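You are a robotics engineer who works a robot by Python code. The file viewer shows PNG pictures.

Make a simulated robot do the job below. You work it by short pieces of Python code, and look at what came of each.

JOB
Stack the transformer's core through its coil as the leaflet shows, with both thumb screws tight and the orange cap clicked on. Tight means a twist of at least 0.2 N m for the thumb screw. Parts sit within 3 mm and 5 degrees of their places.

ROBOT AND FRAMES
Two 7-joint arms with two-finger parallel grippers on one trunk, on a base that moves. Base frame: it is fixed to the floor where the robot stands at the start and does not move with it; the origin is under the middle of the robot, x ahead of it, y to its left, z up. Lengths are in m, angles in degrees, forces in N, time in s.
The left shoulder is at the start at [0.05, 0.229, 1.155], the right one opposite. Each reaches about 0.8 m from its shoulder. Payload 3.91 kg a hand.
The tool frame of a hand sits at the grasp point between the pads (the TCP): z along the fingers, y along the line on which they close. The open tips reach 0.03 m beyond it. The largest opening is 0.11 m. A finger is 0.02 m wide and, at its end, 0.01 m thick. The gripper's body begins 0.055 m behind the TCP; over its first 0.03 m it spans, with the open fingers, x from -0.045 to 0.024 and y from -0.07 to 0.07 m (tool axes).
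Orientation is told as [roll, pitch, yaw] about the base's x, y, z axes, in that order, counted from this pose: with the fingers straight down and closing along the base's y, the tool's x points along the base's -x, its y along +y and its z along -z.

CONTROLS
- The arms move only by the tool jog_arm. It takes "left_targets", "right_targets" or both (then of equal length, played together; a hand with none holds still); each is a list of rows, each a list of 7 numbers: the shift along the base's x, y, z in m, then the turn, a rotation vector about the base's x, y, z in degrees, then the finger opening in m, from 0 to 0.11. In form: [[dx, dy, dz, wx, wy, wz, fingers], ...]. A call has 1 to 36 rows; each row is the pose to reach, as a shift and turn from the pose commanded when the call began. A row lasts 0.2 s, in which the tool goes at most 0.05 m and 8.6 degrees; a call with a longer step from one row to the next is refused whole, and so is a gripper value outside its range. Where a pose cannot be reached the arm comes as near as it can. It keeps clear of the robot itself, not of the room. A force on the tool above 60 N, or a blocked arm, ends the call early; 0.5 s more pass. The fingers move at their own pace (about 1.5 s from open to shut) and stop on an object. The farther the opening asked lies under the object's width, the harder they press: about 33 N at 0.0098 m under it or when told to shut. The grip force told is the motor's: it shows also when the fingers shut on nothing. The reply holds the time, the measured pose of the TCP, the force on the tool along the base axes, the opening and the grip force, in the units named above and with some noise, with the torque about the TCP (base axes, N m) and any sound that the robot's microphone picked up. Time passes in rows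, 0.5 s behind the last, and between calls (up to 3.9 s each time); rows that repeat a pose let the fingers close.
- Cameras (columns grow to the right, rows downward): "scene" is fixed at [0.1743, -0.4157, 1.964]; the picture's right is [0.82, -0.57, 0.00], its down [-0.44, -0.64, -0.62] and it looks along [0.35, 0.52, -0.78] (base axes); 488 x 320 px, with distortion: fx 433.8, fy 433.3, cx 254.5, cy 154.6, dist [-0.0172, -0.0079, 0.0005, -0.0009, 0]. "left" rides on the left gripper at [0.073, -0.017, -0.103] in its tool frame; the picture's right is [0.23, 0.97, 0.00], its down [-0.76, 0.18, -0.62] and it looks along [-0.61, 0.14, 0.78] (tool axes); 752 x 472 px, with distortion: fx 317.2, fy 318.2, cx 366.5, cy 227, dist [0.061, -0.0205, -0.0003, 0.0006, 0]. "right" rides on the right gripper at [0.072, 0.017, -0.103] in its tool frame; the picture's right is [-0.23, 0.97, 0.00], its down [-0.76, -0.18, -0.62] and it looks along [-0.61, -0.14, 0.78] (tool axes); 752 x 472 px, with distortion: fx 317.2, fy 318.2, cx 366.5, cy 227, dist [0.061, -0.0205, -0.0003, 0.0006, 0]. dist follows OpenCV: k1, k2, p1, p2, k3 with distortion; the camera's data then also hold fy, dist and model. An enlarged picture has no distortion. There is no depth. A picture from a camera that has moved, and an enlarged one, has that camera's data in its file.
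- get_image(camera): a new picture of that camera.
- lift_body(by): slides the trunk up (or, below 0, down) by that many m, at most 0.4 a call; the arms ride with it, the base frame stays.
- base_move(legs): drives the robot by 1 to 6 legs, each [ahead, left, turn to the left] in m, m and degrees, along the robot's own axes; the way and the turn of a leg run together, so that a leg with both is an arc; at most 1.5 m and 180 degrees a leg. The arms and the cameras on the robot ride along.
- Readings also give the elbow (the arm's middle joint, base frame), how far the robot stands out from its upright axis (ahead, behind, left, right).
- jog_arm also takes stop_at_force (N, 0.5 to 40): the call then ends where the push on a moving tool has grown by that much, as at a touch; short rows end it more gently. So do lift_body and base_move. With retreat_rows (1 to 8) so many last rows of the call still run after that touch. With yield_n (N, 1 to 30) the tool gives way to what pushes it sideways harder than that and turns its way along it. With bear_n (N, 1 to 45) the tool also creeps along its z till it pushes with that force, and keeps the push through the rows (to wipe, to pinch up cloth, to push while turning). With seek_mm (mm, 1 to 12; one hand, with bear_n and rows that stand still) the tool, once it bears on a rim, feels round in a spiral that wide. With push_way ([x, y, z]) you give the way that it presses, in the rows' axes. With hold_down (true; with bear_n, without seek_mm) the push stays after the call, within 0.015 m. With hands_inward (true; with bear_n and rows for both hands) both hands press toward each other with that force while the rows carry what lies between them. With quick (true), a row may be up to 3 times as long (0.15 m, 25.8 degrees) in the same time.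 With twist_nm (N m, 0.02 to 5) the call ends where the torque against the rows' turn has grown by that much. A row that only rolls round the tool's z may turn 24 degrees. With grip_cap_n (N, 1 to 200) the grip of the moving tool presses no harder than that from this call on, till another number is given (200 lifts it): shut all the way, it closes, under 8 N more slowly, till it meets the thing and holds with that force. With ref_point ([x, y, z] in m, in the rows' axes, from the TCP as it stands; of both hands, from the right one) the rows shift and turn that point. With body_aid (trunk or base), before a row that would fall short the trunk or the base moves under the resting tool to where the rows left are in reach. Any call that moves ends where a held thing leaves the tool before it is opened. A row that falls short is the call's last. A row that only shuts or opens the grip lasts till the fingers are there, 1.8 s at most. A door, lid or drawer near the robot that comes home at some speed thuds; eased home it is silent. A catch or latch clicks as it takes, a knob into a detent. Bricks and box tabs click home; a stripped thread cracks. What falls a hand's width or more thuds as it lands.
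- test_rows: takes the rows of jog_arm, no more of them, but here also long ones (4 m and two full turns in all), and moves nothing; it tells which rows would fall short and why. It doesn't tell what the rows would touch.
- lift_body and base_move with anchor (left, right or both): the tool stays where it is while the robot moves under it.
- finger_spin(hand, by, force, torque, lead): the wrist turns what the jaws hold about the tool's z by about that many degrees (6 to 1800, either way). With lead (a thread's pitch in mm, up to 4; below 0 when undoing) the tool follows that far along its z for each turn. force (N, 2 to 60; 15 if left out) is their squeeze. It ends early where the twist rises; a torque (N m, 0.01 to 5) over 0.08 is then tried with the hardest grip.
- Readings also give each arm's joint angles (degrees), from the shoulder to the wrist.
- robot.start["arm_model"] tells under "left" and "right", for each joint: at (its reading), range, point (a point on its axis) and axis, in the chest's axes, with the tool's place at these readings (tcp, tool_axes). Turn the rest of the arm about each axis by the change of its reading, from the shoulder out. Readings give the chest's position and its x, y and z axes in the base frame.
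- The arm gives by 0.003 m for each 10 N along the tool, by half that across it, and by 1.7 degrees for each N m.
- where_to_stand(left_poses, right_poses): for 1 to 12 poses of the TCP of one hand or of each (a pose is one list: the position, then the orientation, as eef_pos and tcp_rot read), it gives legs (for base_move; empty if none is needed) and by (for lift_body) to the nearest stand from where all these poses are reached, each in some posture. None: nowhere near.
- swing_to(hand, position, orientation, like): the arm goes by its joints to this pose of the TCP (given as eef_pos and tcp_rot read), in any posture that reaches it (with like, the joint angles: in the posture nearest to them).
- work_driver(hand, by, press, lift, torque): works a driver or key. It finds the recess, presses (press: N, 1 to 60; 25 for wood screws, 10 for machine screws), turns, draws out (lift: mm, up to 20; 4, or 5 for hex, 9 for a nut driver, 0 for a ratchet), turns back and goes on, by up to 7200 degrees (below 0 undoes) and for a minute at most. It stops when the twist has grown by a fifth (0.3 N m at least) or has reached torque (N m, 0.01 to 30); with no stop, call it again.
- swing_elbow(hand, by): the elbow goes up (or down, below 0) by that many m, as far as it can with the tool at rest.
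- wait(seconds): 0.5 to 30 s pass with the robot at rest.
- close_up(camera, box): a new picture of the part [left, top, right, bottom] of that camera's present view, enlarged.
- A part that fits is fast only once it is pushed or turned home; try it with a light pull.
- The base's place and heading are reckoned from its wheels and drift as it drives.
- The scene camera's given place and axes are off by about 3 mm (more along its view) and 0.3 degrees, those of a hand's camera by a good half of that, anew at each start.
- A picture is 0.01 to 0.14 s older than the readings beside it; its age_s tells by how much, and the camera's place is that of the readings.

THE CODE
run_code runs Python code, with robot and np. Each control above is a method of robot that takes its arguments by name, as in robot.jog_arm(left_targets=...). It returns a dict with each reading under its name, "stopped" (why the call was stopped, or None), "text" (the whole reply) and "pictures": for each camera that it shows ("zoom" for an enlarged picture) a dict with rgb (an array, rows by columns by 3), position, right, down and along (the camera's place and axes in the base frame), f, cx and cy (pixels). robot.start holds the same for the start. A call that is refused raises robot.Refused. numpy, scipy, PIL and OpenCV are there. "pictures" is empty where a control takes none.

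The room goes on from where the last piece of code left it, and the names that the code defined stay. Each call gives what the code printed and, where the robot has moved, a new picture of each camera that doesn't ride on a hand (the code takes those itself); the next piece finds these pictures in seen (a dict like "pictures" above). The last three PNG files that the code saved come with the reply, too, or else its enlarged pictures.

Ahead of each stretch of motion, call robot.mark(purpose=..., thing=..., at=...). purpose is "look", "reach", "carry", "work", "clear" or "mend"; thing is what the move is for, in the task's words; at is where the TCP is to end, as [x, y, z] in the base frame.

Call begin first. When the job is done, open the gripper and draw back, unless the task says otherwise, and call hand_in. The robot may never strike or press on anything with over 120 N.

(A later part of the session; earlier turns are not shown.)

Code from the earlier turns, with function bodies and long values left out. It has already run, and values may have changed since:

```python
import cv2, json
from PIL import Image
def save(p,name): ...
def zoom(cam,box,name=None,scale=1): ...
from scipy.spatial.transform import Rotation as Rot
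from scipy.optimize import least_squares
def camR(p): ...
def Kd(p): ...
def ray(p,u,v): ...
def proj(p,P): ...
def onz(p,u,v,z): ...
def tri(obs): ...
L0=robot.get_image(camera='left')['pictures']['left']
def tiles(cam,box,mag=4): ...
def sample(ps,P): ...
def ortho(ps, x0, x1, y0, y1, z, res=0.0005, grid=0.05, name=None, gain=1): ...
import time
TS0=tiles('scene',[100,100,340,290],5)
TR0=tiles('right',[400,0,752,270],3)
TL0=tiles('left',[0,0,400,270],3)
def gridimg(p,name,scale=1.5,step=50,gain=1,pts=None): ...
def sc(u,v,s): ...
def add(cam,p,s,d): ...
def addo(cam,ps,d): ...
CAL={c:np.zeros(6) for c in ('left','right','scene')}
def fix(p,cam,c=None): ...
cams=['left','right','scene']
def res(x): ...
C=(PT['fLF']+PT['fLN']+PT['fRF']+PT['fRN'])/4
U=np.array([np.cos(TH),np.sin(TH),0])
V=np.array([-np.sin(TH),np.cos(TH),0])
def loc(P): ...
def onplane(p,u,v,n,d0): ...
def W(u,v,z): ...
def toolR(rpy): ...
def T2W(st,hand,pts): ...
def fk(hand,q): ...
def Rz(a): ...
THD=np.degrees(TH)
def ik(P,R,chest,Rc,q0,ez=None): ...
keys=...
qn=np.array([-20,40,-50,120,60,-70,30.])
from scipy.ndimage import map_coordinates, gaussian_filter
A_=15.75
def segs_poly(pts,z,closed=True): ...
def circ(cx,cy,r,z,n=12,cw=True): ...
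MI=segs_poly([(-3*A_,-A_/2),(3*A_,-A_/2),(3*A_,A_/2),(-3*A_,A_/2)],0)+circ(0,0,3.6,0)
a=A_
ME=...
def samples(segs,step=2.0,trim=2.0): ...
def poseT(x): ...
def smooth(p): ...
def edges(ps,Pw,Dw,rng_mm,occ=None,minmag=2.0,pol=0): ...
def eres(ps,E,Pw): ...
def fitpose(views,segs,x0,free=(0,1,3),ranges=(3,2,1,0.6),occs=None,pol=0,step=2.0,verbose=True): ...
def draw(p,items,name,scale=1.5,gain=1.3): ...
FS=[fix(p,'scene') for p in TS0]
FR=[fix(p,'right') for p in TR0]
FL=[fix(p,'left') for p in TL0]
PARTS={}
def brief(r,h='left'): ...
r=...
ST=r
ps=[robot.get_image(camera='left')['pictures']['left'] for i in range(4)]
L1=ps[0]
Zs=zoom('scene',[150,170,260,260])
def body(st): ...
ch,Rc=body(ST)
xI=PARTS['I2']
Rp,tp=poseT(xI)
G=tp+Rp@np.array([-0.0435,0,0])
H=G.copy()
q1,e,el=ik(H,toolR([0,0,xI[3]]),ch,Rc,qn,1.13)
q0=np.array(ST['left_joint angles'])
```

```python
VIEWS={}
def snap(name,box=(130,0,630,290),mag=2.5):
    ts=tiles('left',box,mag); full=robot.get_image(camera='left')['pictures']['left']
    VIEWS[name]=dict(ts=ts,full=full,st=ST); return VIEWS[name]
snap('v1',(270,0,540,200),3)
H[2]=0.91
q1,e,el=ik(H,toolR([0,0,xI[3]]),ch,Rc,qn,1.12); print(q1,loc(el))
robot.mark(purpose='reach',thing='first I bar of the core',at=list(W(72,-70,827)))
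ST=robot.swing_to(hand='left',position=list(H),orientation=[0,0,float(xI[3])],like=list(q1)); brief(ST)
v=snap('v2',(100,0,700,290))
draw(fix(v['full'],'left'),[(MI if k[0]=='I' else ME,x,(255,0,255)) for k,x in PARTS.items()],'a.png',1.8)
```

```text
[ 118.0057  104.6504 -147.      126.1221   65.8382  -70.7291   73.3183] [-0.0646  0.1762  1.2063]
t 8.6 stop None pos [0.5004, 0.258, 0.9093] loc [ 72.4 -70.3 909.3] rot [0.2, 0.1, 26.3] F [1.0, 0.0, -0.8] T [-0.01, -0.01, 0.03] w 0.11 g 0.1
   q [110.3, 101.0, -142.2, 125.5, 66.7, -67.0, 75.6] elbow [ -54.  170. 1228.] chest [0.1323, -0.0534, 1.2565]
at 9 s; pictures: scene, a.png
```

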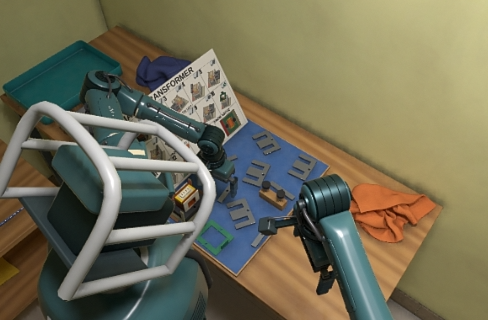

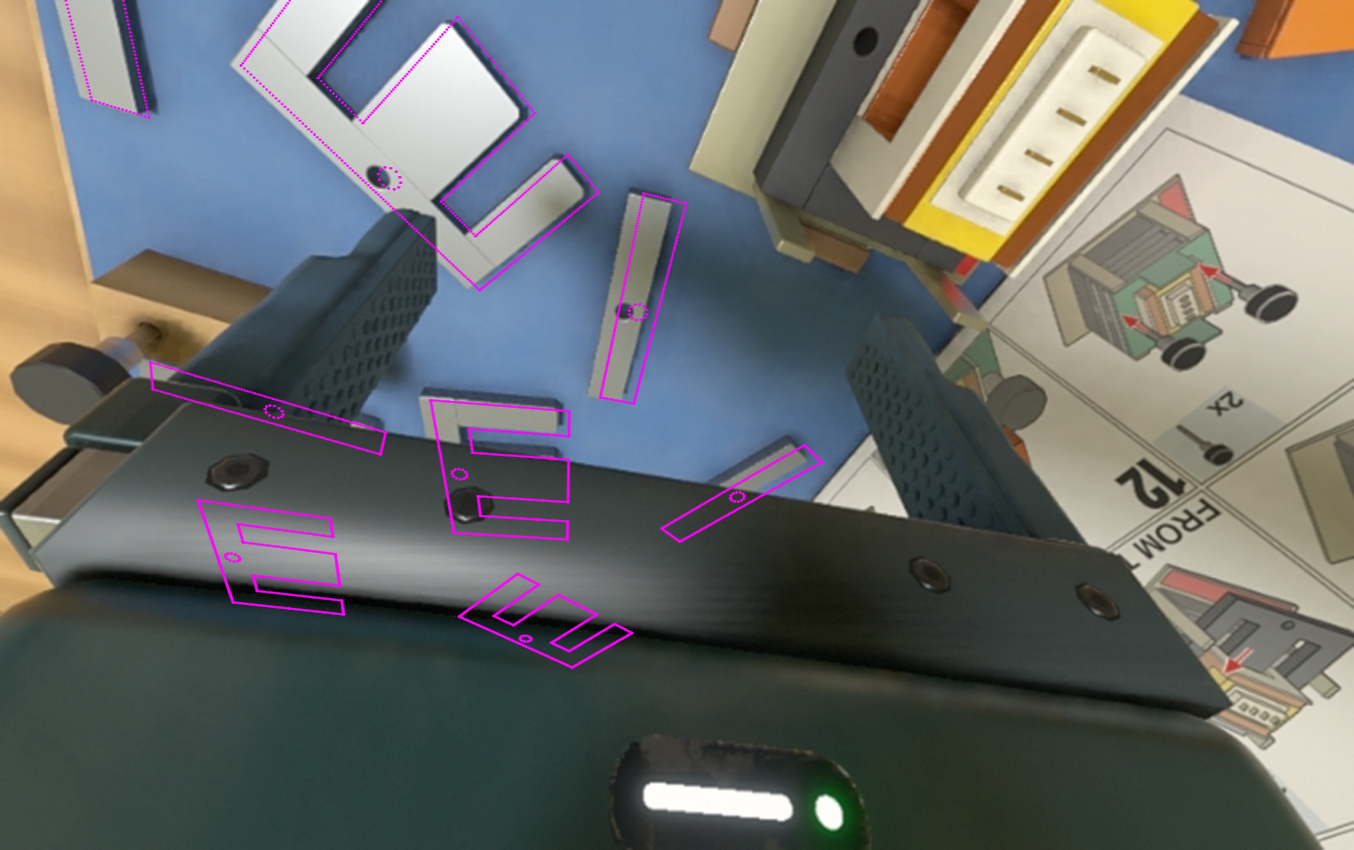

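```python
def rect(x0,x1,y0,y1,z): return segs_poly([(x0,y0),(x1,y0),(x1,y1),(x0,y1)],z)
def boxocc(boxes):
    def f(o,P):
        hit=np.zeros(len(P),bool)
        for (R,t),lo,hi in boxes:
            o2=(o-t)@R; d=(P-t)@R-o2; d=np.where(np.abs(d)<1e-12,1e-12,d)
            t0=(np.array(lo)/1000-o2)/d; t1=(np.array(hi)/1000-o2)/d
            tn=np.minimum(t0,t1).max(1); tf=np.maximum(t0,t1).min(1)
            hit|=(tn<tf)&(tf>0)&(tn<1-0.0012/np.linalg.norm(d,axis=1))
        return hit
    return f
def handboxes(st):
    T=(toolR(st['left_tcp_rot']),np.array(st['left_eef_pos'])); w=st['left_gripper_width']*500
    b=[(T,(-50,-75,-120),(26,75,-52))]
    for s in (-1,1):
        y0,y1=sorted((s*(w-1),s*(w+14))); b.append((T,(-13,y0,5),(13,y1,32)))
        y0,y1=sorted((s*(w-1),s*(w+21))); b.append((T,(-14,y0,-60),(14,y1,10)))
    return b
def fixboxes(x,h=0):
    T=poseT(x); b=[(T,(-31,-22.7,-20),(31,22.7,47.6)),(T,(-20,-9,47),(20,9,54)),(T,(-47,-39.1,-20),(47,39.1,h-0.4))]
    for su in (-1,1):
        for sv in (-1,1):
            u0,u1=sorted((su*47.9,su*52.2)); v0,v1=sorted((sv*25.7,sv*37.8)); b.append((T,(u0,v0,-20),(u1,v1,35.2)))
    return b
def MF(d=None):
    d=d or FD
    m=rect(-d['wu'],d['wu'],-d['wv'],d['wv'],d['wh'])
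    for s in (-1,1):
        m+=[((-d['fu'],s*d['fv'],d['fh']),(d['fu'],s*d['fv'],d['fh']))]
        m+=circ(0,s*2*d['a'],d['hr'],0)
    m+=rect(-3*d['a'],3*d['a'],-2.5*d['a'],2.5*d['a'],0)
    m+=rect(-d['bu'],d['bu'],-d['bv'],d['bv'],d['bh'])
    return m
FD=dict(wu=22.7,wv=11.75,wh=48.0,fu=31.3,fv=23.0,fh=48.0,hr=3.6,a=15.75,bu=55,bv=61.5,bh=-20.)
PARTS0={k:x.copy() for k,x in PARTS.items()}; PARTS0['F']=np.array([C[0],C[1],0.8198,THD,0,0])
def model(k): return MF() if k=='F' else (MI if k[0]=='I' else ME)
def fv(name): return [fix(p,'left') for p in VIEWS[name]['ts']]
def occ(name,xF=None,h=0): return boxocc(handboxes(VIEWS[name]['st'])+fixboxes(PARTS['F'] if xF is None else xF,h))
dv=-0.0055*V-0.0005*U
PARTS['F']=PARTS0['F'].copy(); PARTS['F'][:3]+=dv
for k,vn in [('I2','v2'),('E4','v2'),('F','v2'),('E3','v1'),('E1','v1'),('E2','v1'),('I4','v1')]:
    x0=PARTS0[k].copy(); x0[:3]+=dv
    x,_=fitpose([fv(vn)],model(k),x0,occs=[occ(vn)],pol=0 if k=='F' else 1,free=(0,1,2,3) if k in('F','E4') else (0,1,3),ranges=(3,2,1,0.6) if vn=='v2' else (4,2,1))
    PARTS[k]=x; print(k,vn,(loc(x[:3])-loc(PARTS0[k][:3]))*1000,x[3]-PARTS0[k][3])
Za=fix(zoom('left',[330,0,700,232]),'left'); draw(Za,[(model(k),PARTS[k],(255,0,255)) for k in ('F','I2')],'a.png',2)
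```

```text
fit n 116 of 116 med 0.05 inl 0.91
I2 v2 [ 2.1277 -4.9691  0.    ] -0.4550053434066683
  fit n 194 of 244 med 0.07 inl 0.84
E4 v2 [ 1.9432 -3.8251 -1.0081] -0.5842833137843684
  fit n 129 of 542 med 0.05 inl 0.82
F v2 [ 3.6408 -3.4616 -2.5491] -0.5502182316943234
  fit n 244 of 244 med 0.27 inl 0.55
E3 v1 [ 3.6577 -4.8539  0.    ] -0.4795707618406766
  fit n 243 of 244 med 0.23 inl 0.74
E1 v1 [ 3.9072 -6.0341  0.    ] -0.44804926867334416
  fit n 244 of 244 med 0.24 inl 0.64
E2 v1 [ 2.5971 -5.8532  0.    ] -0.4911934058080938
  fit n 116 of 116 med 0.15 inl 0.94
I4 v1 [ 2.7878 -4.7153  0.    ] -0.35679442243888104
at 9 s; pictures: a.png
```

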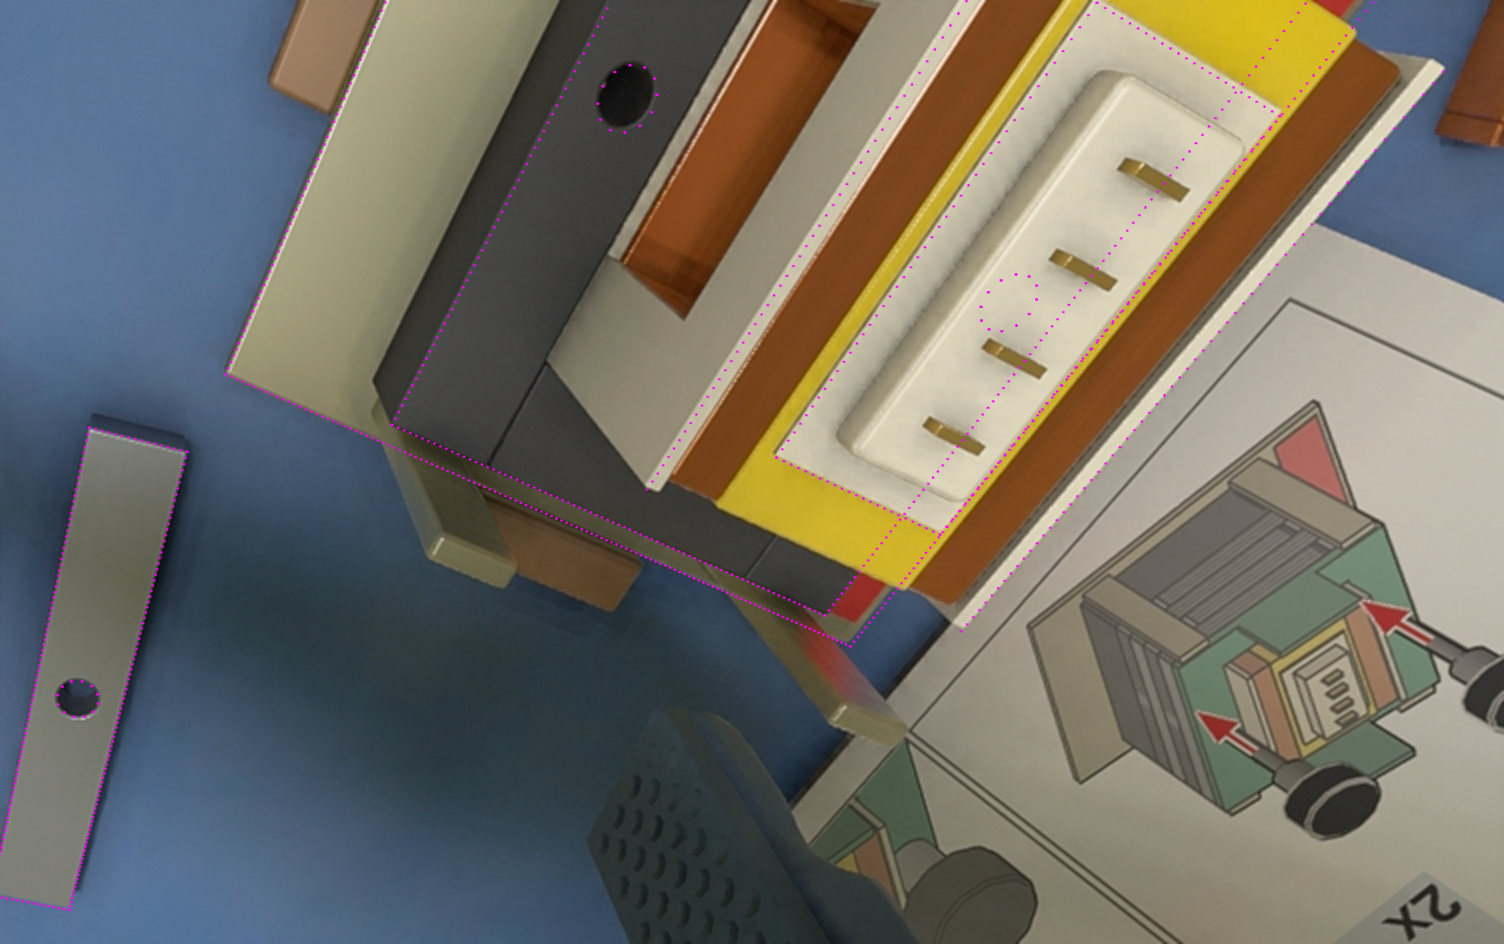

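```python
Zf1=zoom('left',[190,95,315,174]); Zf2=zoom('left',[430,160,555,239])
gridimg(Zf1,'a.png',1.5,gain=2.2); gridimg(Zf2,'b.png',1.5,gain=2.2)
STf=ST
```

```text
at 9 s; pictures: a.png, b.png
```

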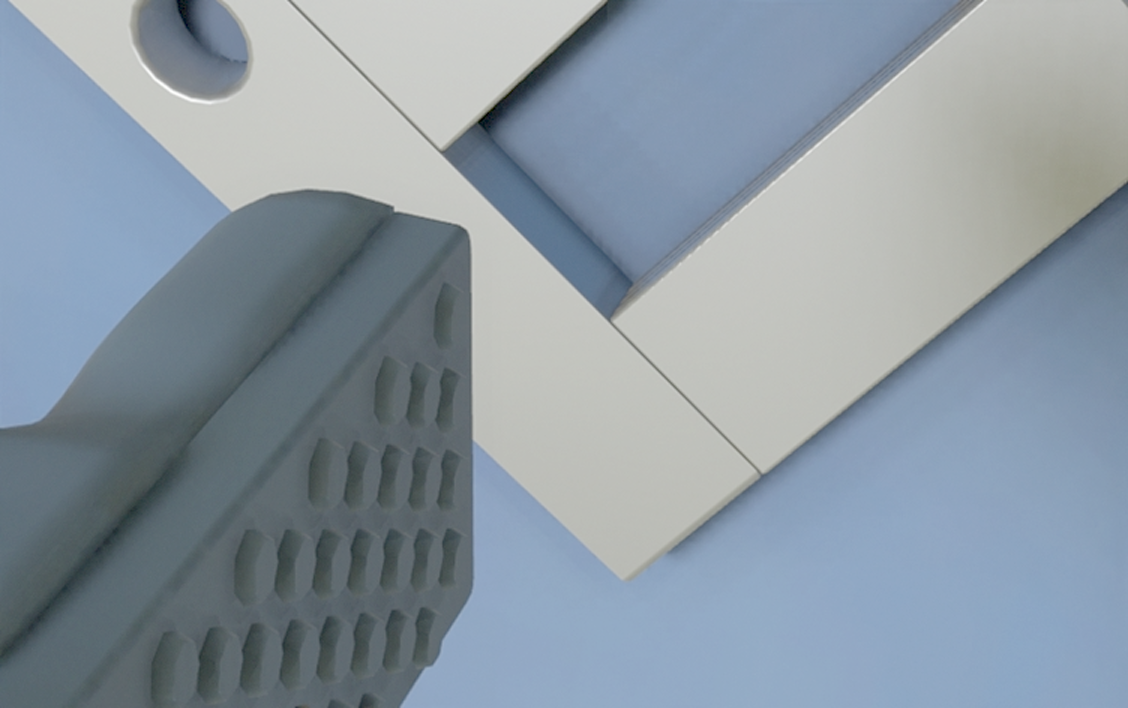

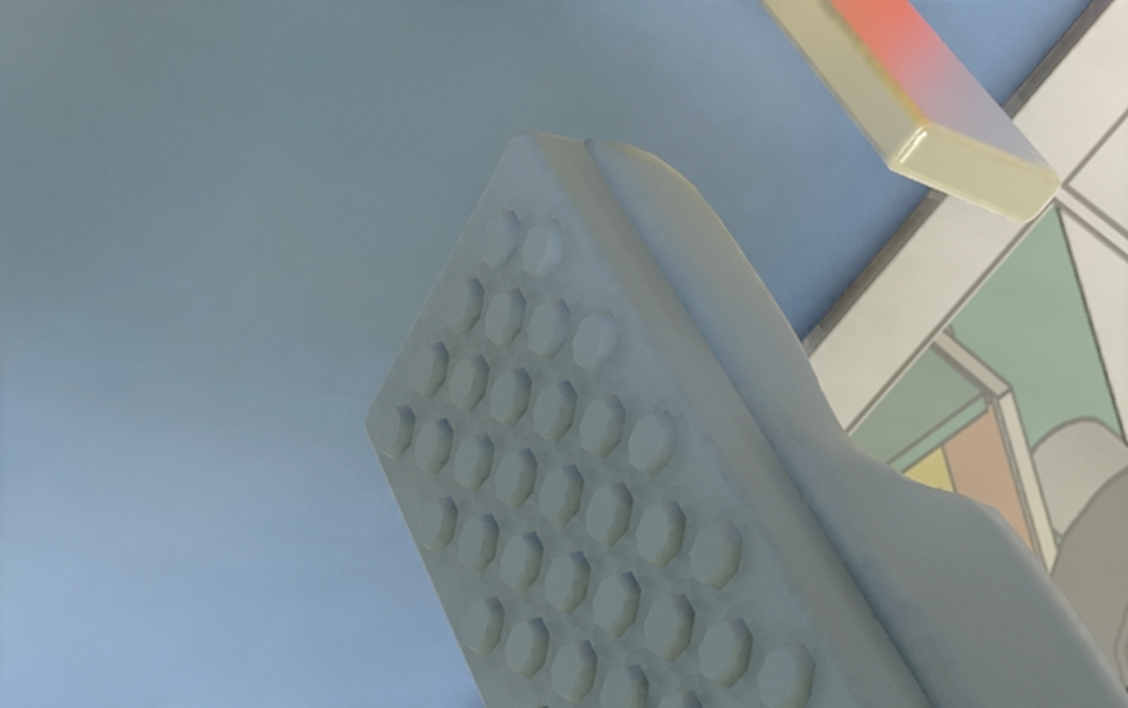

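```python
def camintool(p,st):
    Rt=toolR(st['left_tcp_rot']); return Rt.T@(p['position']-np.array(st['left_eef_pos'])),Rt.T@camR(p)
for p,st in [(L0,robot.start),(L1,VIEWS['v1']['st']),(VIEWS['v2']['full'],ST)]:
    t,R=camintool(p,st); print(t*1000,R[:,2],R[:,0])
CT_t,CT_R=camintool(L0,robot.start)
def intool(p):
    q=dict(p); q.pop('fixed',None); q['position']=CT_t; q['right'],q['down'],q['along']=CT_R.T; return q
FING=[(intool(Zf1),0.11,-1,+1,sc(470,226,1.5)),(intool(Zf1),0.11,-1,-1,sc(473,593,1.5)),(intool(Zf2),0.11,1,1,sc(521,127,1.5)),(intool(Zf2),0.11,1,-1,sc(363,424,1.5))]
for p,w,sy,sx,uv in FING: print(onz(fix(p,'left'),*uv,0.03)*1000)
```

```text
[  73.   -18.8 -103.3] [-0.6063  0.1418  0.7825] [ 0.2275  0.9738 -0.0001]
[  71.4727  -18.4623 -103.4754] [-0.6089  0.1412  0.7806] [0.2273 0.9738 0.0011]
[  72.6308  -18.4918 -102.6386] [-0.6079  0.1423  0.7811] [ 0.2266  0.974  -0.0011]
[ 12.2357 -58.3178  30.    ]
[ -7.4683 -58.2971  30.    ]
[12.3075 54.5957 30.    ]
[-7.4932 54.5762 30.    ]
at 9 s; pictures: none, as the robot has not moved
```

```python
CT_t=np.array([0.0724,-0.0186,-0.1031])
FING=[(intool(Zf1),0.11,-1,+1,sc(470,226,1.5)),(intool(Zf1),0.11,-1,-1,sc(473,593,1.5)),(intool(Zf2),0.11,1,1,sc(521,127,1.5)),(intool(Zf2),0.11,1,-1,sc(363,424,1.5))]
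VIEWS['L0']=dict(ts=TL0,st=robot.start,cam='left',pre=True,objs=['I1','I2','I3','E3','E4','F'])
VIEWS['R0']=dict(ts=TR0,st=None,cam='right',pre=True,objs=['I1','I2','I3','I4','F'])
VIEWS['S0']=dict(ts=TS0,st=None,cam='scene',pre=True,objs=['I1','I3','I4','E1','E2','E3'])
VIEWS['S1']=dict(ts=tiles('scene',[165,170,260,235],6),st=None,cam='scene',pre=True,objs=['E4'])
VIEWS['v1'].update(cam='left',pre=False,objs=['E1','E2','E3','I4']); VIEWS['v2'].update(cam='left',pre=False,objs=['I2','E4','F'])
# edge points, found once
EP=[]
for vn,v in VIEWS.items():
    ps=[fix(p,v['cam']) for p in v['ts']]
    for k in v['objs']:
        x0=(PARTS0 if v['pre'] else PARTS)[k]; xF=(PARTS0 if v['pre'] else PARTS)['F']
        oc=boxocc((handboxes(v['st']) if v['st'] else [])+fixboxes(xF))
        x,Es=fitpose([ps],model(k),x0,occs=[oc],pol=0 if k=='F' else 1,free=(0,1,2,3),ranges=(1.5,1,0.7),verbose=False,step=3.0)
        P,_=samples(model(k),3.0); R,t=poseT(x); r=eres(ps,Es[0],P@R.T+t)
        E=[e for e,rr in zip(Es[0],r) if abs(rr)<0.5]; EP.append((vn,k,E)); print(vn,k,len(E),end='; ')
def bundle(EP,init,verbose=True):
    objs=list(init); vns=sorted({e[0] for e in EP}); fdk=['wu','wv','wh','fu','fv','fh','hr','bu','bv','bh']
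    names=[('cal',c,i) for c in cams for i in range(6)]+[('dr',0,i) for i in range(3)]+[('o',k,i) for k in objs for i in (0,1,3)]+[('z',0,0),('z',1,0)]+[('fd',k,0) for k in fdk]+[('v',vn,i) for vn in vns for i in range(6) if VIEWS[vn]['cam']=='left']+[('fg',0,i) for i in range(3)]
    ix={n:i for i,n in enumerate(names)}
    S3={k:samples(model(k),3.0)[0] for k in objs}; segF=MF()
    def ptsF(d):
        out=[]
        for (a0,a1),(b0,b1) in zip(segF,MF(d)):
            a0,a1,b0,b1=map(np.array,(a0,a1,b0,b1)); L=np.linalg.norm(a1-a0)
            ts=np.linspace(2,L-2,max(2,int((L-4)/3)+1))/L if L>5 else np.array([.5]); out.append(b0+ts[:,None]*(b1-b0))
        return np.concatenate(out)/1000
    def unpack(y):
        g=lambda *n:y[ix[n]]
        cal={c:np.array([g('cal',c,i) for i in range(6)])*([1e-3]*3+[np.pi/180]*3) for c in cams}
        O={}
        for k in objs:
            x=init[k].copy(); x[0]+=g('o',k,0)*1e-3; x[1]+=g('o',k,1)*1e-3; x[3]+=g('o',k,3); x[2]=0.818+g('z',1,0)*1e-3 if k=='F' else 0.802+g('z',0,0)*1e-3; O[k]=x
        return cal,O,{**FD,**{k:FD[k]+g('fd',k,0) for k in fdk}},[g('dr',0,i) for i in range(3)],[g('fg',0,i) for i in range(3)]
    def f(y):
        cal,O,d,dr,fg=unpack(y); r=[]; PF=ptsF(d); cache={}
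        for vn,k,E in EP:
            if not E: continue
            v=VIEWS[vn]; c=cal[v['cam']].copy()
            if v['cam']=='left': c+=np.array([y[ix['v',vn,i]] for i in range(6)])*([1e-3]*3+[np.pi/180]*3)
            if vn not in cache: cache[vn]=[fix(p,v['cam'],c) for p in v['ts']]
            R,t=poseT(O[k]); Pw=(PF if k=='F' else S3[k])@R.T+t
            if v['pre']: Pw=(Pw-C)@Rz(dr[2]).T+C+[dr[0]*1e-3,dr[1]*1e-3,0]
            sig=(0.9 if v['cam']=='scene' else 0.7 if v['pre'] or vn=='v1' else 0.35)
            r.append(eres(cache[vn],E,Pw)/sig)
        for p,w,sy,sx,uv in FING:
            q=fix(p,'left',cal['left']); P=np.array([sx*(0.01+fg[0]*1e-3),sy*(w/2+fg[1]*1e-3),0.03+fg[2]*1e-3]); r.append((proj(q,P)[0]-uv)/p['f']*150/0.15)
        pr=[]
        for n in names:
            s={'cal':(3.0 if n[1]=='scene' else 1.7) if n[2]<3 else (0.3 if n[1]=='scene' else 0.17),'dr':20,'o':20,'z':20,'fd':0.5,'v':0.4 if n[2]<3 else 0.05,'fg':[0.3,1.5,0.5][n[2]%3]}[n[0]]
            pr.append(y[ix[n]]/s)
        return np.concatenate(r+[np.array(pr)])
    y0=np.zeros(len(names))
    for c in cams:
        for i in range(6): y0[ix['cal',c,i]]=CAL[c][i]*(1e3 if i<3 else 180/np.pi)
    s=least_squares(f,y0,diff_step=None,max_nfev=8,method='lm' if False else 'trf')
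    cal,O,d,dr,fg=unpack(s.x); cov=np.linalg.inv(s.jac.T@s.jac); sd=np.sqrt(np.diag(cov))
    if verbose:
        print('\nrms',np.sqrt((s.fun**2).mean()))
        for c in cams: print(c,cal[c][:3]*1e3,np.degrees(cal[c][3:]),'sd',[round(sd[ix['cal',c,i]],2) for i in range(6)])
        print('drift',dr,'fing',fg,'z',O['F'][2],sd[ix['z',1,0]],[O[k][2] for k in O if k!='F'][:1]); print({k:round(x,2) for k,x in d.items()})
        for vn in vns:
            if VIEWS[vn]['cam']=='left': print(vn,np.array([s.x[ix['v',vn,i]] for i in range(6)]))
    return cal,O,d,dr,fg
t=time.time(); BA=bundle(EP,PARTS); print(time.time()-t)
```

```text
v1 E1 168; v1 E2 169; v1 E3 168; v1 I4 75; v2 I2 82; v2 E4 133; v2 F 157; L0 I1 82; L0 I2 20; L0 I3 78; L0 E3 95; L0 E4 89; L0 F 98; R0 I1 82; R0 I2 82; R0 I3 82; R0 I4 51; R0 F 157; S0 I1 82; S0 I3 61; S0 I4 67; S0 E1 162; S0 E2 169; S0 E3 166; S1 E4 168; 
rms 0.2579687053766613
left [ 1.6272  3.5592 -1.4086] [ 0.0056 -0.0147  0.0186] sd [np.float64(0.22), np.float64(0.34), np.float64(0.98), np.float64(0.06), np.float64(0.07), np.float64(0.05)]
right [ 0.3269 -1.6271  0.7821] [0.0246 0.1277 0.0635] sd [np.float64(0.77), np.float64(0.86), np.float64(1.01), np.float64(0.07), np.float64(0.06), np.float64(0.07)]
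scene [-0.4387 -3.6608  7.0081] [-0.1385 -0.1877 -0.155 ] sd [np.float64(1.74), np.float64(1.82), np.float64(1.34), np.float64(0.07), np.float64(0.07), np.float64(0.08)]
drift [np.float64(-5.661802205785827), np.float64(2.1097549143455105), np.float64(0.5385517531643176)] fing [np.float64(-0.008636731615064895), np.float64(2.135788511249402), np.float64(0.061963386971932606)] z 0.8216913617962887 0.956037815020353 [np.float64(0.8064809490976801)]
{'wu': np.float64(22.69), 'wv': np.float64(11.83), 'wh': np.float64(47.89), 'fu': np.float64(31.3), 'fv': np.float64(23.17), 'fh': np.float64(47.77), 'hr': np.float64(3.46), 'a': 15.75, 'bu': np.float64(54.98), 'bv': np.float64(61.02), 'bh': np.float64(-20.63)}
L0 [-0.1294 -0.4288  0.4478 -0.0207  0.0363  0.0485]
v1 [-0.0721 -0.7472  0.4936  0.0969 -0.0244 -0.0463]
v2 [-0.1308  1.1987 -1.1075 -0.067  -0.0336 -0.0006]
11.282505750656128
at 9 s; pictures: 082_zoom.png, 083_zoom.png, 084_zoom.png
```

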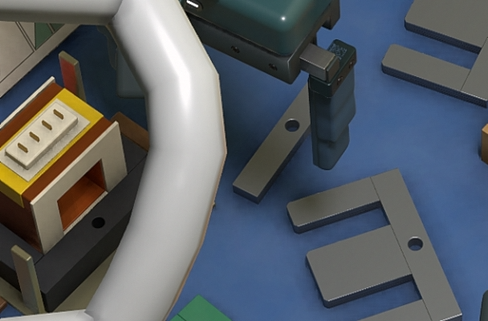

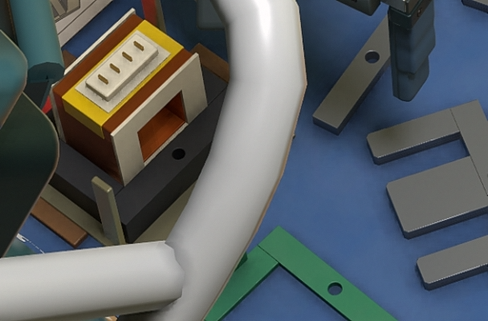

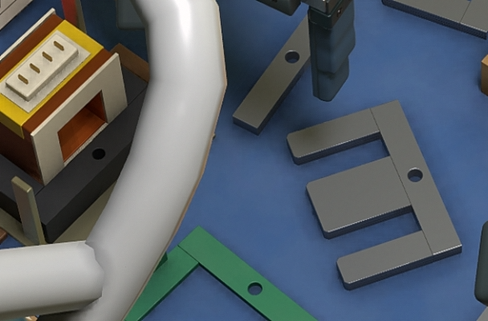

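```python
from scipy.spatial.transform import Slerp
CMD=dict(p=H.copy(),R=toolR([0,0,xI[3]]),w=0.11)
def YR(y): return toolR([0,0,y]) if np.isscalar(y) else y
def plan(way,v=0.035,wd=8.0,rad=0.025,slow_end=None,hold=0):
    """way: list of (pos, yaw or R, opening); smooth rows from the commanded pose"""
    P=[CMD['p']]+[np.array(w[0],float) for w in way]; Rs=[CMD['R']]+[YR(w[1]) for w in way]; Ws=[CMD['w']]+[w[2] for w in way]
    n=len(P); sl=Slerp(range(n),Rot.from_matrix(np.array(Rs))); P=np.array(P)
    ts=np.linspace(0,n-1,200*(n-1)+1); Q=np.stack([np.interp(ts,range(n),P[:,i]) for i in range(3)],1)
    for i in range(1,n-1):
        l0=np.linalg.norm(P[i]-P[i-1]); l1=np.linalg.norm(P[i+1]-P[i]); rr=rad[i-1] if isinstance(rad,(list,tuple)) else rad
        if l0<1e-6 or l1<1e-6 or rr<=0: continue
        f0=min(0.5,rr/l0); f1=min(0.5,rr/l1); a=P[i]+(P[i-1]-P[i])*f0; b=P[i]+(P[i+1]-P[i])*f1
        k=(ts>=i-f0)&(ts<=i+f1); s=np.where(ts[k]<i,0.5*(ts[k]-i+f0)/f0,0.5+0.5*(ts[k]-i)/f1)[:,None]
        Q[k]=(1-s)**2*a+2*s*(1-s)*P[i]+s*s*b
    RR=sl(ts); da=np.degrees((RR[1:]*RR[:-1].inv()).magnitude()); dp=np.linalg.norm(np.diff(Q,axis=0),axis=1)
    vs=np.array(v,float)[np.minimum(ts[:-1].astype(int),n-2)] if isinstance(v,(list,tuple)) else v
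    cost=np.concatenate([[0],np.cumsum(np.maximum(np.maximum(dp/vs,da/wd),1e-7))]); T=cost[-1]
    N=int(np.ceil(T+1.0)) if T>1 else max(1,int(np.ceil(T*2)))
    wts=np.ones(N)
    if N>2: wts[0]=wts[-1]=0.5
    tt=np.interp(np.cumsum(wts)/wts.sum()*T,cost,ts); tt[-1]=n-1
    rows=[]
    for t in tt:
        p=np.array([np.interp(t,ts,Q[:,i]) for i in range(3)]); R=sl([t])[0]
        rows.append([*(p-CMD['p']),*np.degrees((R*Rot.from_matrix(CMD['R']).inv()).as_rotvec()),float(np.interp(t,range(n),Ws))])
    rows+=[rows[-1]]*hold
    return [[float(round(x,5)) for x in r] for r in rows]
def run(rows,test=True,show=True,**kw):
    global ST
    if test:
        t=robot.test_rows(left_targets=rows)
        if 'short' in t['text'] and not t['text'].lower().startswith(('no ','all','every')): print('TEST:',t['text']); return None
    r=robot.jog_arm(left_targets=rows,**kw); ST=r; last=rows[-1]
    if r['stopped']: CMD['p']=np.array(r['left_eef_pos'])
    else: CMD['p']=CMD['p']+np.array(last[:3])
    CMD['R']=Rot.from_rotvec(last[3:6],degrees=True).as_matrix()@CMD['R']; CMD['w']=last[6]
    if show:
        brief(r); print('   rows',len(rows),'meas-cmd',np.round((np.array(r['left_eef_pos'])-CMD['p'])*1000,1))
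        ex=[l for l in r['text'].split('\n') if not l.startswith(('time','left_','right_','trunk','robot x','stands','chest'))]
        if ex: print('   NOTE',ex)
    return r
CAL.update(BA[0]); PARTS.update(BA[1]); FD.update(BA[2])
x,_=fitpose([fv('v2')],MI,PARTS['I2'],occs=[occ('v2')],pol=1,free=(0,1,2,3)); print(x,loc(x[:3]))
Rp,tp=poseT(x); G=tp+Rp@np.array([-0.0435,0,0]); G[2]=0.846
rows=plan([(G,x[3],0.032)],v=0.015); print(len(rows)); print(robot.test_rows(left_targets=rows)['text'])
```

```text
fit n 116 of 116 med 0.02 inl 0.98
[ 0.5433  0.275   0.8039 25.5686  0.      0.    ] [ 0.1185 -0.0669  0.8039]
6
every row is in reach
at 9 s; pictures: scene
```

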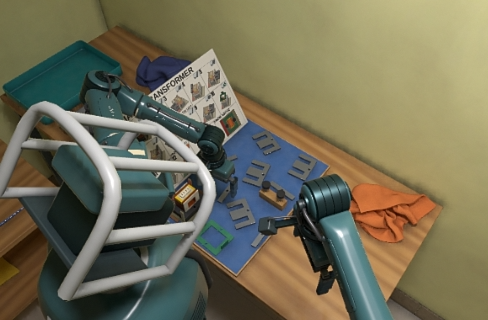

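```python
rows=plan([(G,x[3],0.032)],v=0.011)
robot.mark(purpose='reach',thing='first I bar of the core',at=[G[0],G[1],0.827])
run(rows)
v=snap('v3',(130,0,630,290))
x,_=fitpose([fv('v3')],MI,x,occs=[occ('v3')],pol=1,free=(0,1,2,3)); print(x,loc(x[:3]))
print(camintool(v['full'],ST)[0]*1000)
Zf3=zoom('left',[290,90,478,208]); draw(fix(Zf3,'left'),[(MI,x,(255,0,255))],'a.png',2,gain=2)
```

```text
t 10.4 stop None pos [0.5055, 0.2552, 0.8474] loc [ 76.4 -74.5 847.4] rot [0.0, -0.2, 25.7] F [0.0, 0.1, 1.2] T [0.02, -0.05, 0.04] w 0.0324 g 0.0
   q [99.7, 86.8, -147.8, 117.3, 63.4, -48.3, 84.3] elbow [   6.  128. 1243.] chest [0.1335, -0.0547, 1.2548]
   rows 7 meas-cmd [ 1.4 -1.   1.4]
   NOTE ["left joints allow a turn about the tool's z of: [250.0, -80.0]"]
  fit n 76 of 116 med 0.03 inl 0.95
[ 0.543   0.2751  0.805  25.5541  0.      0.    ] [ 0.1182 -0.0667  0.805 ]
[  72.878   -16.5811 -102.455 ]
at 10 s; pictures: scene, a.png
```

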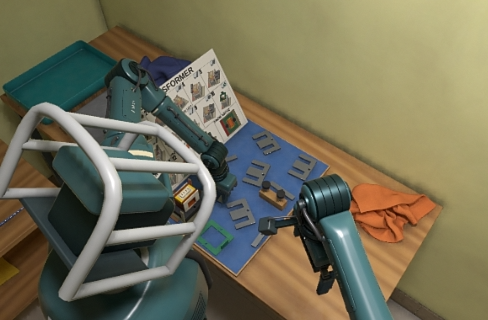

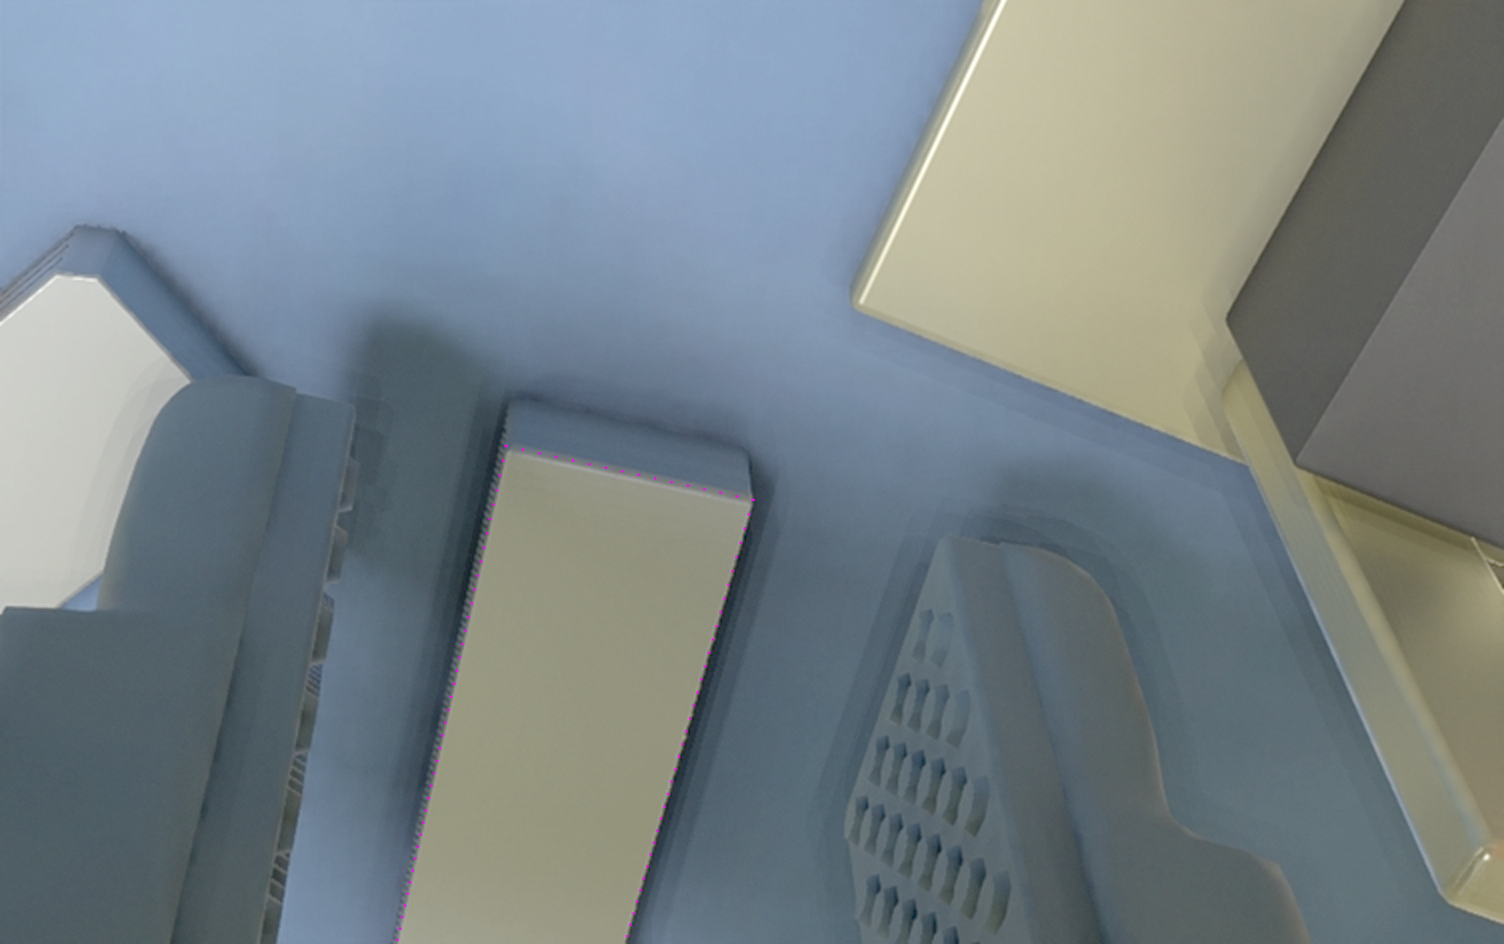

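```python
def leafdist(P,Q=None):
    # distance of a point or segment to the leaflet's front face (local mm)
    pts=[P] if Q is None else [P+(Q-P)*s for s in np.linspace(0,1,12)]
    best=1e9
    for p in pts:
        l=loc(p)*1000; a=np.array([70.,798]); b=np.array([218.,1061]); d=b-a; s=np.clip((l[1:]-a)@d/(d@d),0,1)
        best=min(best,np.hypot(np.linalg.norm(l[1:]-a-s*d),max(0,-22-l[0])))
    return best
def sweep(P,R,q,ezs,st=None):
    ch,Rc=body(st or ST); q=np.array(q,float)
    for ez in ezs:
        q,e,el=ik(P,R,ch,Rc,q,ez); p,_,pts=fk('left',q); print(np.round(q),'e%.2f'%e,np.round(loc(el)*1000),'leaf %.0f'%leafdist(el,Rc@pts[5]+ch))
sweep(CMD['p'],CMD['R'],[-25,50,0,117,45,-80,60],[1.04,1.07,1.10,1.13,1.16,1.19,1.21])
for k in ('IR','IL','EL','ER','I1','E4','E3'):
    u,v_,z,yw=keys[k]; print(k); sweep(W(u+3,v_-4,z),toolR([0,0,THD+yw]),[-40,35,20,125,45,-85,60],[1.04,1.08,1.12])
```

```text
[-28.  40.  15. 117.  42. -92.  50.] e0.00 [-156.  119. 1040.] leaf 140
[-31.  48.  12. 117.  47. -86.  56.] e0.00 [-134.  140. 1070.] leaf 127
[-33.  56.   9. 117.  51. -80.  62.] e0.00 [-111.  154. 1100.] leaf 116
[-35.  63.   6. 117.  54. -74.  66.] e0.00 [ -88.  161. 1130.] leaf 111
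[-36.  70.   2. 117.  57. -68.  71.] e0.00 [ -64.  163. 1160.] leaf 120
[-36.  78.  -3. 117.  60. -61.  76.] e0.00 [ -40.  158. 1190.] leaf 141
[-33.  83. -10. 117.  61. -56.  79.] e0.00 [ -23.  152. 1210.] leaf 159
IR
[-47.  15.  29. 134.  31. -93.  27.] e0.00 [-313.   91. 1040.] leaf 203
[-54.  27.  25. 134.  36. -86.  39.] e0.00 [-280.  142. 1080.] leaf 193
[-60.  39.  22. 134.  39. -78.  49.] e0.00 [-240.  175. 1120.] leaf 181
IL
[-48.   9.  44. 131.  36. -95.  11.] e0.00 [-337.   74. 1040.] leaf 162
[-56.  18.  40. 131.  42. -87.  21.] e0.00 [-324.  122. 1080.] leaf 161
[-64.  27.  37. 131.  45. -79.  29.] e0.00 [-302.  158. 1120.] leaf 159
EL
[-45.  17.  50. 122.  43. -96.  98.] e0.00 [-296.  100. 1040.] leaf 122
[-54.  24.  47. 122.  49. -88. 105.] e0.00 [-290.  138. 1080.] leaf 120
[-62.  31.  45. 122.  54. -80. 112.] e0.00 [-276.  167. 1120.] leaf 118
ER
[-39.  32.  18. 131.  36. -95. -45.] e0.00 [-219.  122. 1040.] leaf 181
[-43.  44.  14. 131.  41. -87. -35.] e0.00 [-181.  155. 1080.] leaf 159
[-47.  55.  12. 131.  45. -79. -27.] e0.00 [-142.  173. 1120.] leaf 137
I1
[-22.  42.  25.  93.  46. -88.  -5.] e0.00 [-127.  112. 1040.] leaf 103
[-28.  52.  20.  93.  55. -80.   2.] e0.00 [-111.  140. 1080.] leaf 97
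[-33.  61.  14.  93.  63. -72.   7.] e0.00 [ -90.  157. 1120.] leaf 96
E4
[ -6.  47. -13. 109.  44. -88.  28.] e0.00 [ -68.   82. 1040.] leaf 118
[  0.  57. -26. 109.  50. -80.  36.] e0.00 [ -33.   96. 1080.] leaf 116
[ 12.  66. -44. 109.  56. -72.  42.] e0.00 [  -1.   98. 1120.] leaf 134
E3
[ 12.  44.  -8.  79.  45. -88. -41.] e0.00 [ -19.   34. 1040.] leaf 150
[ 17.  54. -25.  79.  57. -80. -34.] e0.00 [   4.   58. 1080.] leaf 149
[ 27.  62. -45.  79.  67. -71. -29.] e0.00 [  26.   67. 1120.] leaf 161
at 10 s; pictures: none, as the robot has not moved
```

```python
robot.mark(purpose='reach',thing='first I bar of the core',at=[G[0],G[1],0.827])
ST=robot.swing_elbow(hand='left',by=-0.16); brief(ST); print(ST['text'][-300:]); print((np.array(ST['left_eef_pos'])-CMD['p'])*1000)
```

```text
t 13.7 stop None pos [0.5054, 0.255, 0.8476] loc [ 76.3 -74.6 847.6] rot [0.0, -0.1, 25.7] F [0.1, -0.1, 0.2] T [0.01, -0.01, 0.0] w 0.0324 g 0.0
   q [99.6, 87.6, -146.9, 117.7, 63.6, -49.1, 83.7] elbow [   3.  136. 1238.] chest [0.1327, -0.0526, 1.2518]
8.4, -88.1]
right_elbow: [0.3595, -0.4556, 1.3216]
trunk travel left (down, up): [-0.472, 0.031]
robot x, y, heading: [0.1325, -0.0535, -18.1]
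stands out: [0.409, 0.295, 0.6, 0.369]
chest position: [0.1327, -0.0526, 1.2518]
chest axes: [[0.9503, -0.3113, 0.0], [0.3113, 0.9503, 0.0], [0.0, 0.0, 1.0]]
[ 1.3175 -1.2307  1.6   ]
at 14 s; pictures: scene
```

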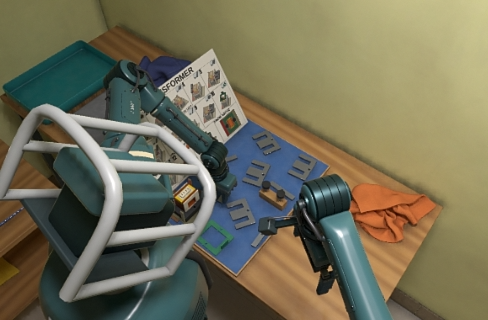

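```python
CT_t=np.array([0.073,-0.017,-0.103])
FING=[(intool(Zf1),0.11,-1,+1,sc(470,226,1.5)),(intool(Zf1),0.11,-1,-1,sc(473,593,1.5)),(intool(Zf2),0.11,1,1,sc(521,127,1.5)),(intool(Zf2),0.11,1,-1,sc(363,424,1.5)),
 (intool(Zf3),0.0324,-1,1,sc(355,405,2)),(intool(Zf3),0.0324,1,1,sc(943,537,2)),(intool(Zf3),0.0324,1,-1,sc(841,828,2))]
def ff(y):
    c=np.r_[y[:3]*1e-3,np.radians(y[3:6])]; r=[]
    for p,w,sy,sx,uv in FING:
        P=np.array([sx*(0.01+y[6]*1e-3),sy*(w/2+y[7]*1e-3),0.03]); r+=list((proj(fix(p,'left',c),P)[0]-uv)/p['f']*150/0.1)
    return np.r_[r,y[:3]/3,y[3:6]/0.1,y[6]/0.5]
s=least_squares(ff,np.zeros(8)); print(s.x,np.round(s.fun,1)); print('cam in tool',CT_t*1000+CT_R@s.x[:3])
CAL['left']=np.r_[s.x[:3]*1e-3,np.radians(s.x[3:6])]
def toolof(vn):
    p=VIEWS[vn]['full']; R=camR(p)@CT_R.T; return R,np.array(p['position'])-R@CT_t
for vn in ('v2','v3'):
    x,_=fitpose([fv(vn)],MI,x,occs=[occ(vn)],pol=1,free=(0,1,2,3)); Rt,pt=toolof(vn); print(vn,x,'tool',pt,'in tool',Rt.T@(x[:3]-pt)*1000)
    for k in ('E4','F'):
        y,_=fitpose([fv(vn)],model(k),PARTS[k],occs=[occ(vn)],pol=0 if k=='F' else 1,free=(0,1,2,3),ranges=(3,2,1,0.6)); print('   ',k,y)
```

```text
[-0.0247  2.8959  2.6102 -0.0106 -0.0002 -0.0444 -0.181   0.6239] [-0.1  0.  -0.4  2.1 -0.4  1.4 -0.6  2.6  0.1  0.1 -0.4 -1.8  1.9 -4.4 -0.   1.   0.9 -0.1 -0.  -0.4 -0.4]
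cam in tool [  69.2052  -16.1386 -102.7605]
  fit n 116 of 116 med 0.02 inl 0.98
v2 [ 0.5459  0.2751  0.8004 25.6284  0.      0.    ] tool [0.5016 0.257  0.9091] in tool [-47.7696  -3.9662 108.6611]
  fit n 190 of 244 med 0.06 inl 0.86
    E4 [ 0.5588  0.1766  0.8012 76.2549  0.      0.    ]
  fit n 186 of 540 med 0.09 inl 0.69
    F [ 0.4163  0.3007  0.8228 16.8923  0.      0.    ]
  fit n 78 of 116 med 0.03 inl 0.95
v3 [ 0.5456  0.2751  0.8015 25.6144  0.      0.    ] tool [0.5054 0.2553 0.8467] in tool [-44.7167   0.4991  45.3287]
  fit n 142 of 244 med 0.07 inl 0.89
    E4 [ 0.5588  0.177   0.8014 76.4497  0.      0.    ]
  fit n 132 of 540 med 0.06 inl 0.62
    F [ 0.4167  0.3014  0.8196 17.064   0.      0.    ]
at 14 s; pictures: none, as the robot has not moved
```

```python
Rt=CMD['R']; d=Rt@np.array([-0.0012,0.0005,0])
zs=[-0.005,-0.010,-0.014,-0.017,-0.019]+list(np.arange(-0.020,-0.0281,-0.001))
rows=[[float(d[0]*min(1,(i+1)/2)),float(d[1]*min(1,(i+1)/2)),float(z),0,0,0,0.027] for i,z in enumerate(zs)]
robot.mark(purpose='reach',thing='first I bar of the core',at=[G[0],G[1],0.824])
r=run(rows,stop_at_force=2.5)
v=snap('v4',(130,0,630,290))
x,_=fitpose([fv('v4')],MI,x,occs=[occ('v4')],pol=1,free=(0,1,2,3)); Rt,pt=toolof('v4'); print(x,'tool',pt,'in tool',Rt.T@(x[:3]-pt)*1000)
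Zf4=zoom('left',[290,90,478,208]); draw(fix(Zf4,'left'),[(MI,x,(255,0,255))],'a.png',1.5,gain=2)
```

```text
t 16.7 stop stopped in row 12 (left hand): the force on the tool changed by as much as was asked; the commanded pose now lies on the row's line, as far along as the tool got pos [0.5065, 0.2563, 0.8225] loc [ 77.7 -73.7 822.5] rot [0.0, -0.2, 25.7] F [-0.5, 0.0, -0.1] T [-0.01, 0.02, 0.0] w 0.0272 g 0.0
   q [82.7, 84.3, -133.9, 114.2, 62.0, -45.1, 85.8] elbow [  16.  122. 1230.] chest [0.133, -0.0546, 1.2509]
   rows 14 meas-cmd [0. 0. 0.]
   NOTE ["left joints allow a turn about the tool's z of: [250.0, -80.0]", "stopped in row 12 (left hand): the force on the tool changed by as much as was asked; the commanded pose now lies on the row's line, as far along as the tool got"]
  fit n 44 of 116 med 0.01 inl 1.00
[ 0.5454  0.2739  0.8022 25.675   0.      0.    ] tool [0.5063 0.2553 0.8231] in tool [-43.3033  -0.1479  20.9683]
at 17 s; pictures: scene, a.png
```

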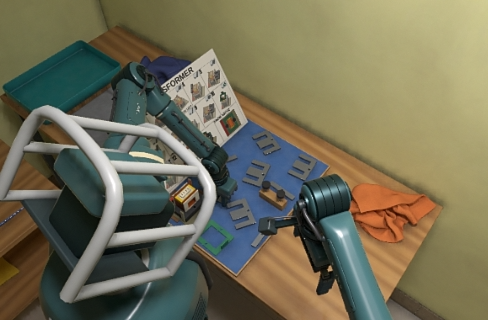

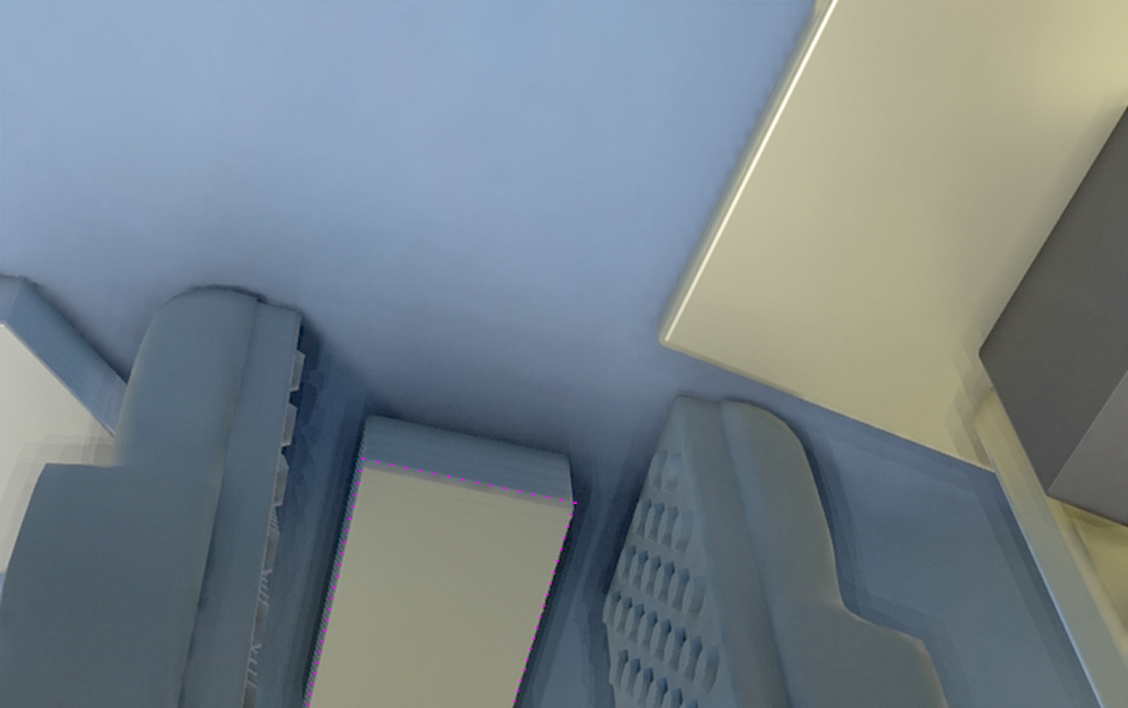

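```python
robot.mark(purpose='reach',thing='first I bar of the core',at=list(CMD['p']))
r=run([[0,0,0.001,0,0,0,0.02],[0,0,0.001,0,0,0,0.0],[0,0,0.001,0,0,0,0.0]],grip_cap_n=20)
ch,Rc=body(ST)
xF=PARTS['F'].copy(); xF[:4]=[0.4163,0.3008,0.8185,16.92]
def FW(u,v,h,x=None):
    R,t=poseT(PARTS['F'] if x is None else x); return t+R@np.array([u,v,h])/1000
PARTS['F']=xF
Hh=FW(-44,-33,75)
q1,e,el=ik(Hh,toolR([0,0,xF[3]]),ch,Rc,[-55,30,25,134,36,-86,39],1.10); print(q1,e,loc(el))
up=CMD['p']+[0,0,0.10]
qa,e,el=ik(up,CMD['R'],ch,Rc,ST['left_joint angles'],1.23); print(qa,e)
for s in np.linspace(0,1,9):
    p,R,pts=fk('left',qa+(q1-qa)*s); print(np.round(loc(Rc@p+ch)*1000),np.round(loc(Rc@pts[3]+ch)*1000),np.round((Rc@R)[:,2],2),round(leafdist(Rc@pts[3]+ch,Rc@pts[5]+ch)))
```

```text
t 17.7 stop None pos [0.5039, 0.2572, 0.8234] loc [ 75.5 -72.1 823.4] rot [0.0, -0.2, 25.7] F [0.3, -0.4, 0.0] T [-0.02, -0.02, -0.03] w 0.0153 g 17.6
   q [82.7, 84.7, -133.8, 114.5, 62.0, -45.3, 85.6] elbow [  12.  127. 1229.] chest [0.1331, -0.0546, 1.2509]
   rows 3 meas-cmd [-2.6  0.9 -0.1]
   NOTE ["left joints allow a turn about the tool's z of: [250.0, -80.0]"]
[-57.761   32.5212  31.2532 141.4518  43.1542 -89.6374  43.553 ] 7.577710039686185e-07 [-0.2644  0.1619  1.1   ]
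[ 101.0891  100.7523 -129.9435  126.7966   69.9137  -68.4629   74.3351] 1.7578620428263324e-06
[ 78. -74. 923.] [ -51.  172. 1230.] [ 0. -0. -1.] 174
[  87. -100.  935.] [ -13.  148. 1243.] [ 0.04  0.09 -1.  ] 195
[  74. -150.  932.] [  19.  120. 1225.] [ 0.07  0.07 -0.99] 191
[  42. -202.  924.] [  31.   98. 1183.] [ 0.06 -0.02 -1.  ] 171
[   7. -240.  919.] [  15.   89. 1128.] [ 0.04 -0.15 -0.99] 146
[ -15. -252.  916.] [ -29.   95. 1079.] [ 0.02 -0.26 -0.97] 116
[ -21. -226.  908.] [ -98.  115. 1051.] [ 0.04 -0.3  -0.95] 114
[ -23. -153.  894.] [-181.  140. 1056.] [ 0.05 -0.21 -0.98] 168
[-39. -37. 893.] [-264.  162. 1100.] [ 0. -0. -1.] 198
at 18 s; pictures: scene
```

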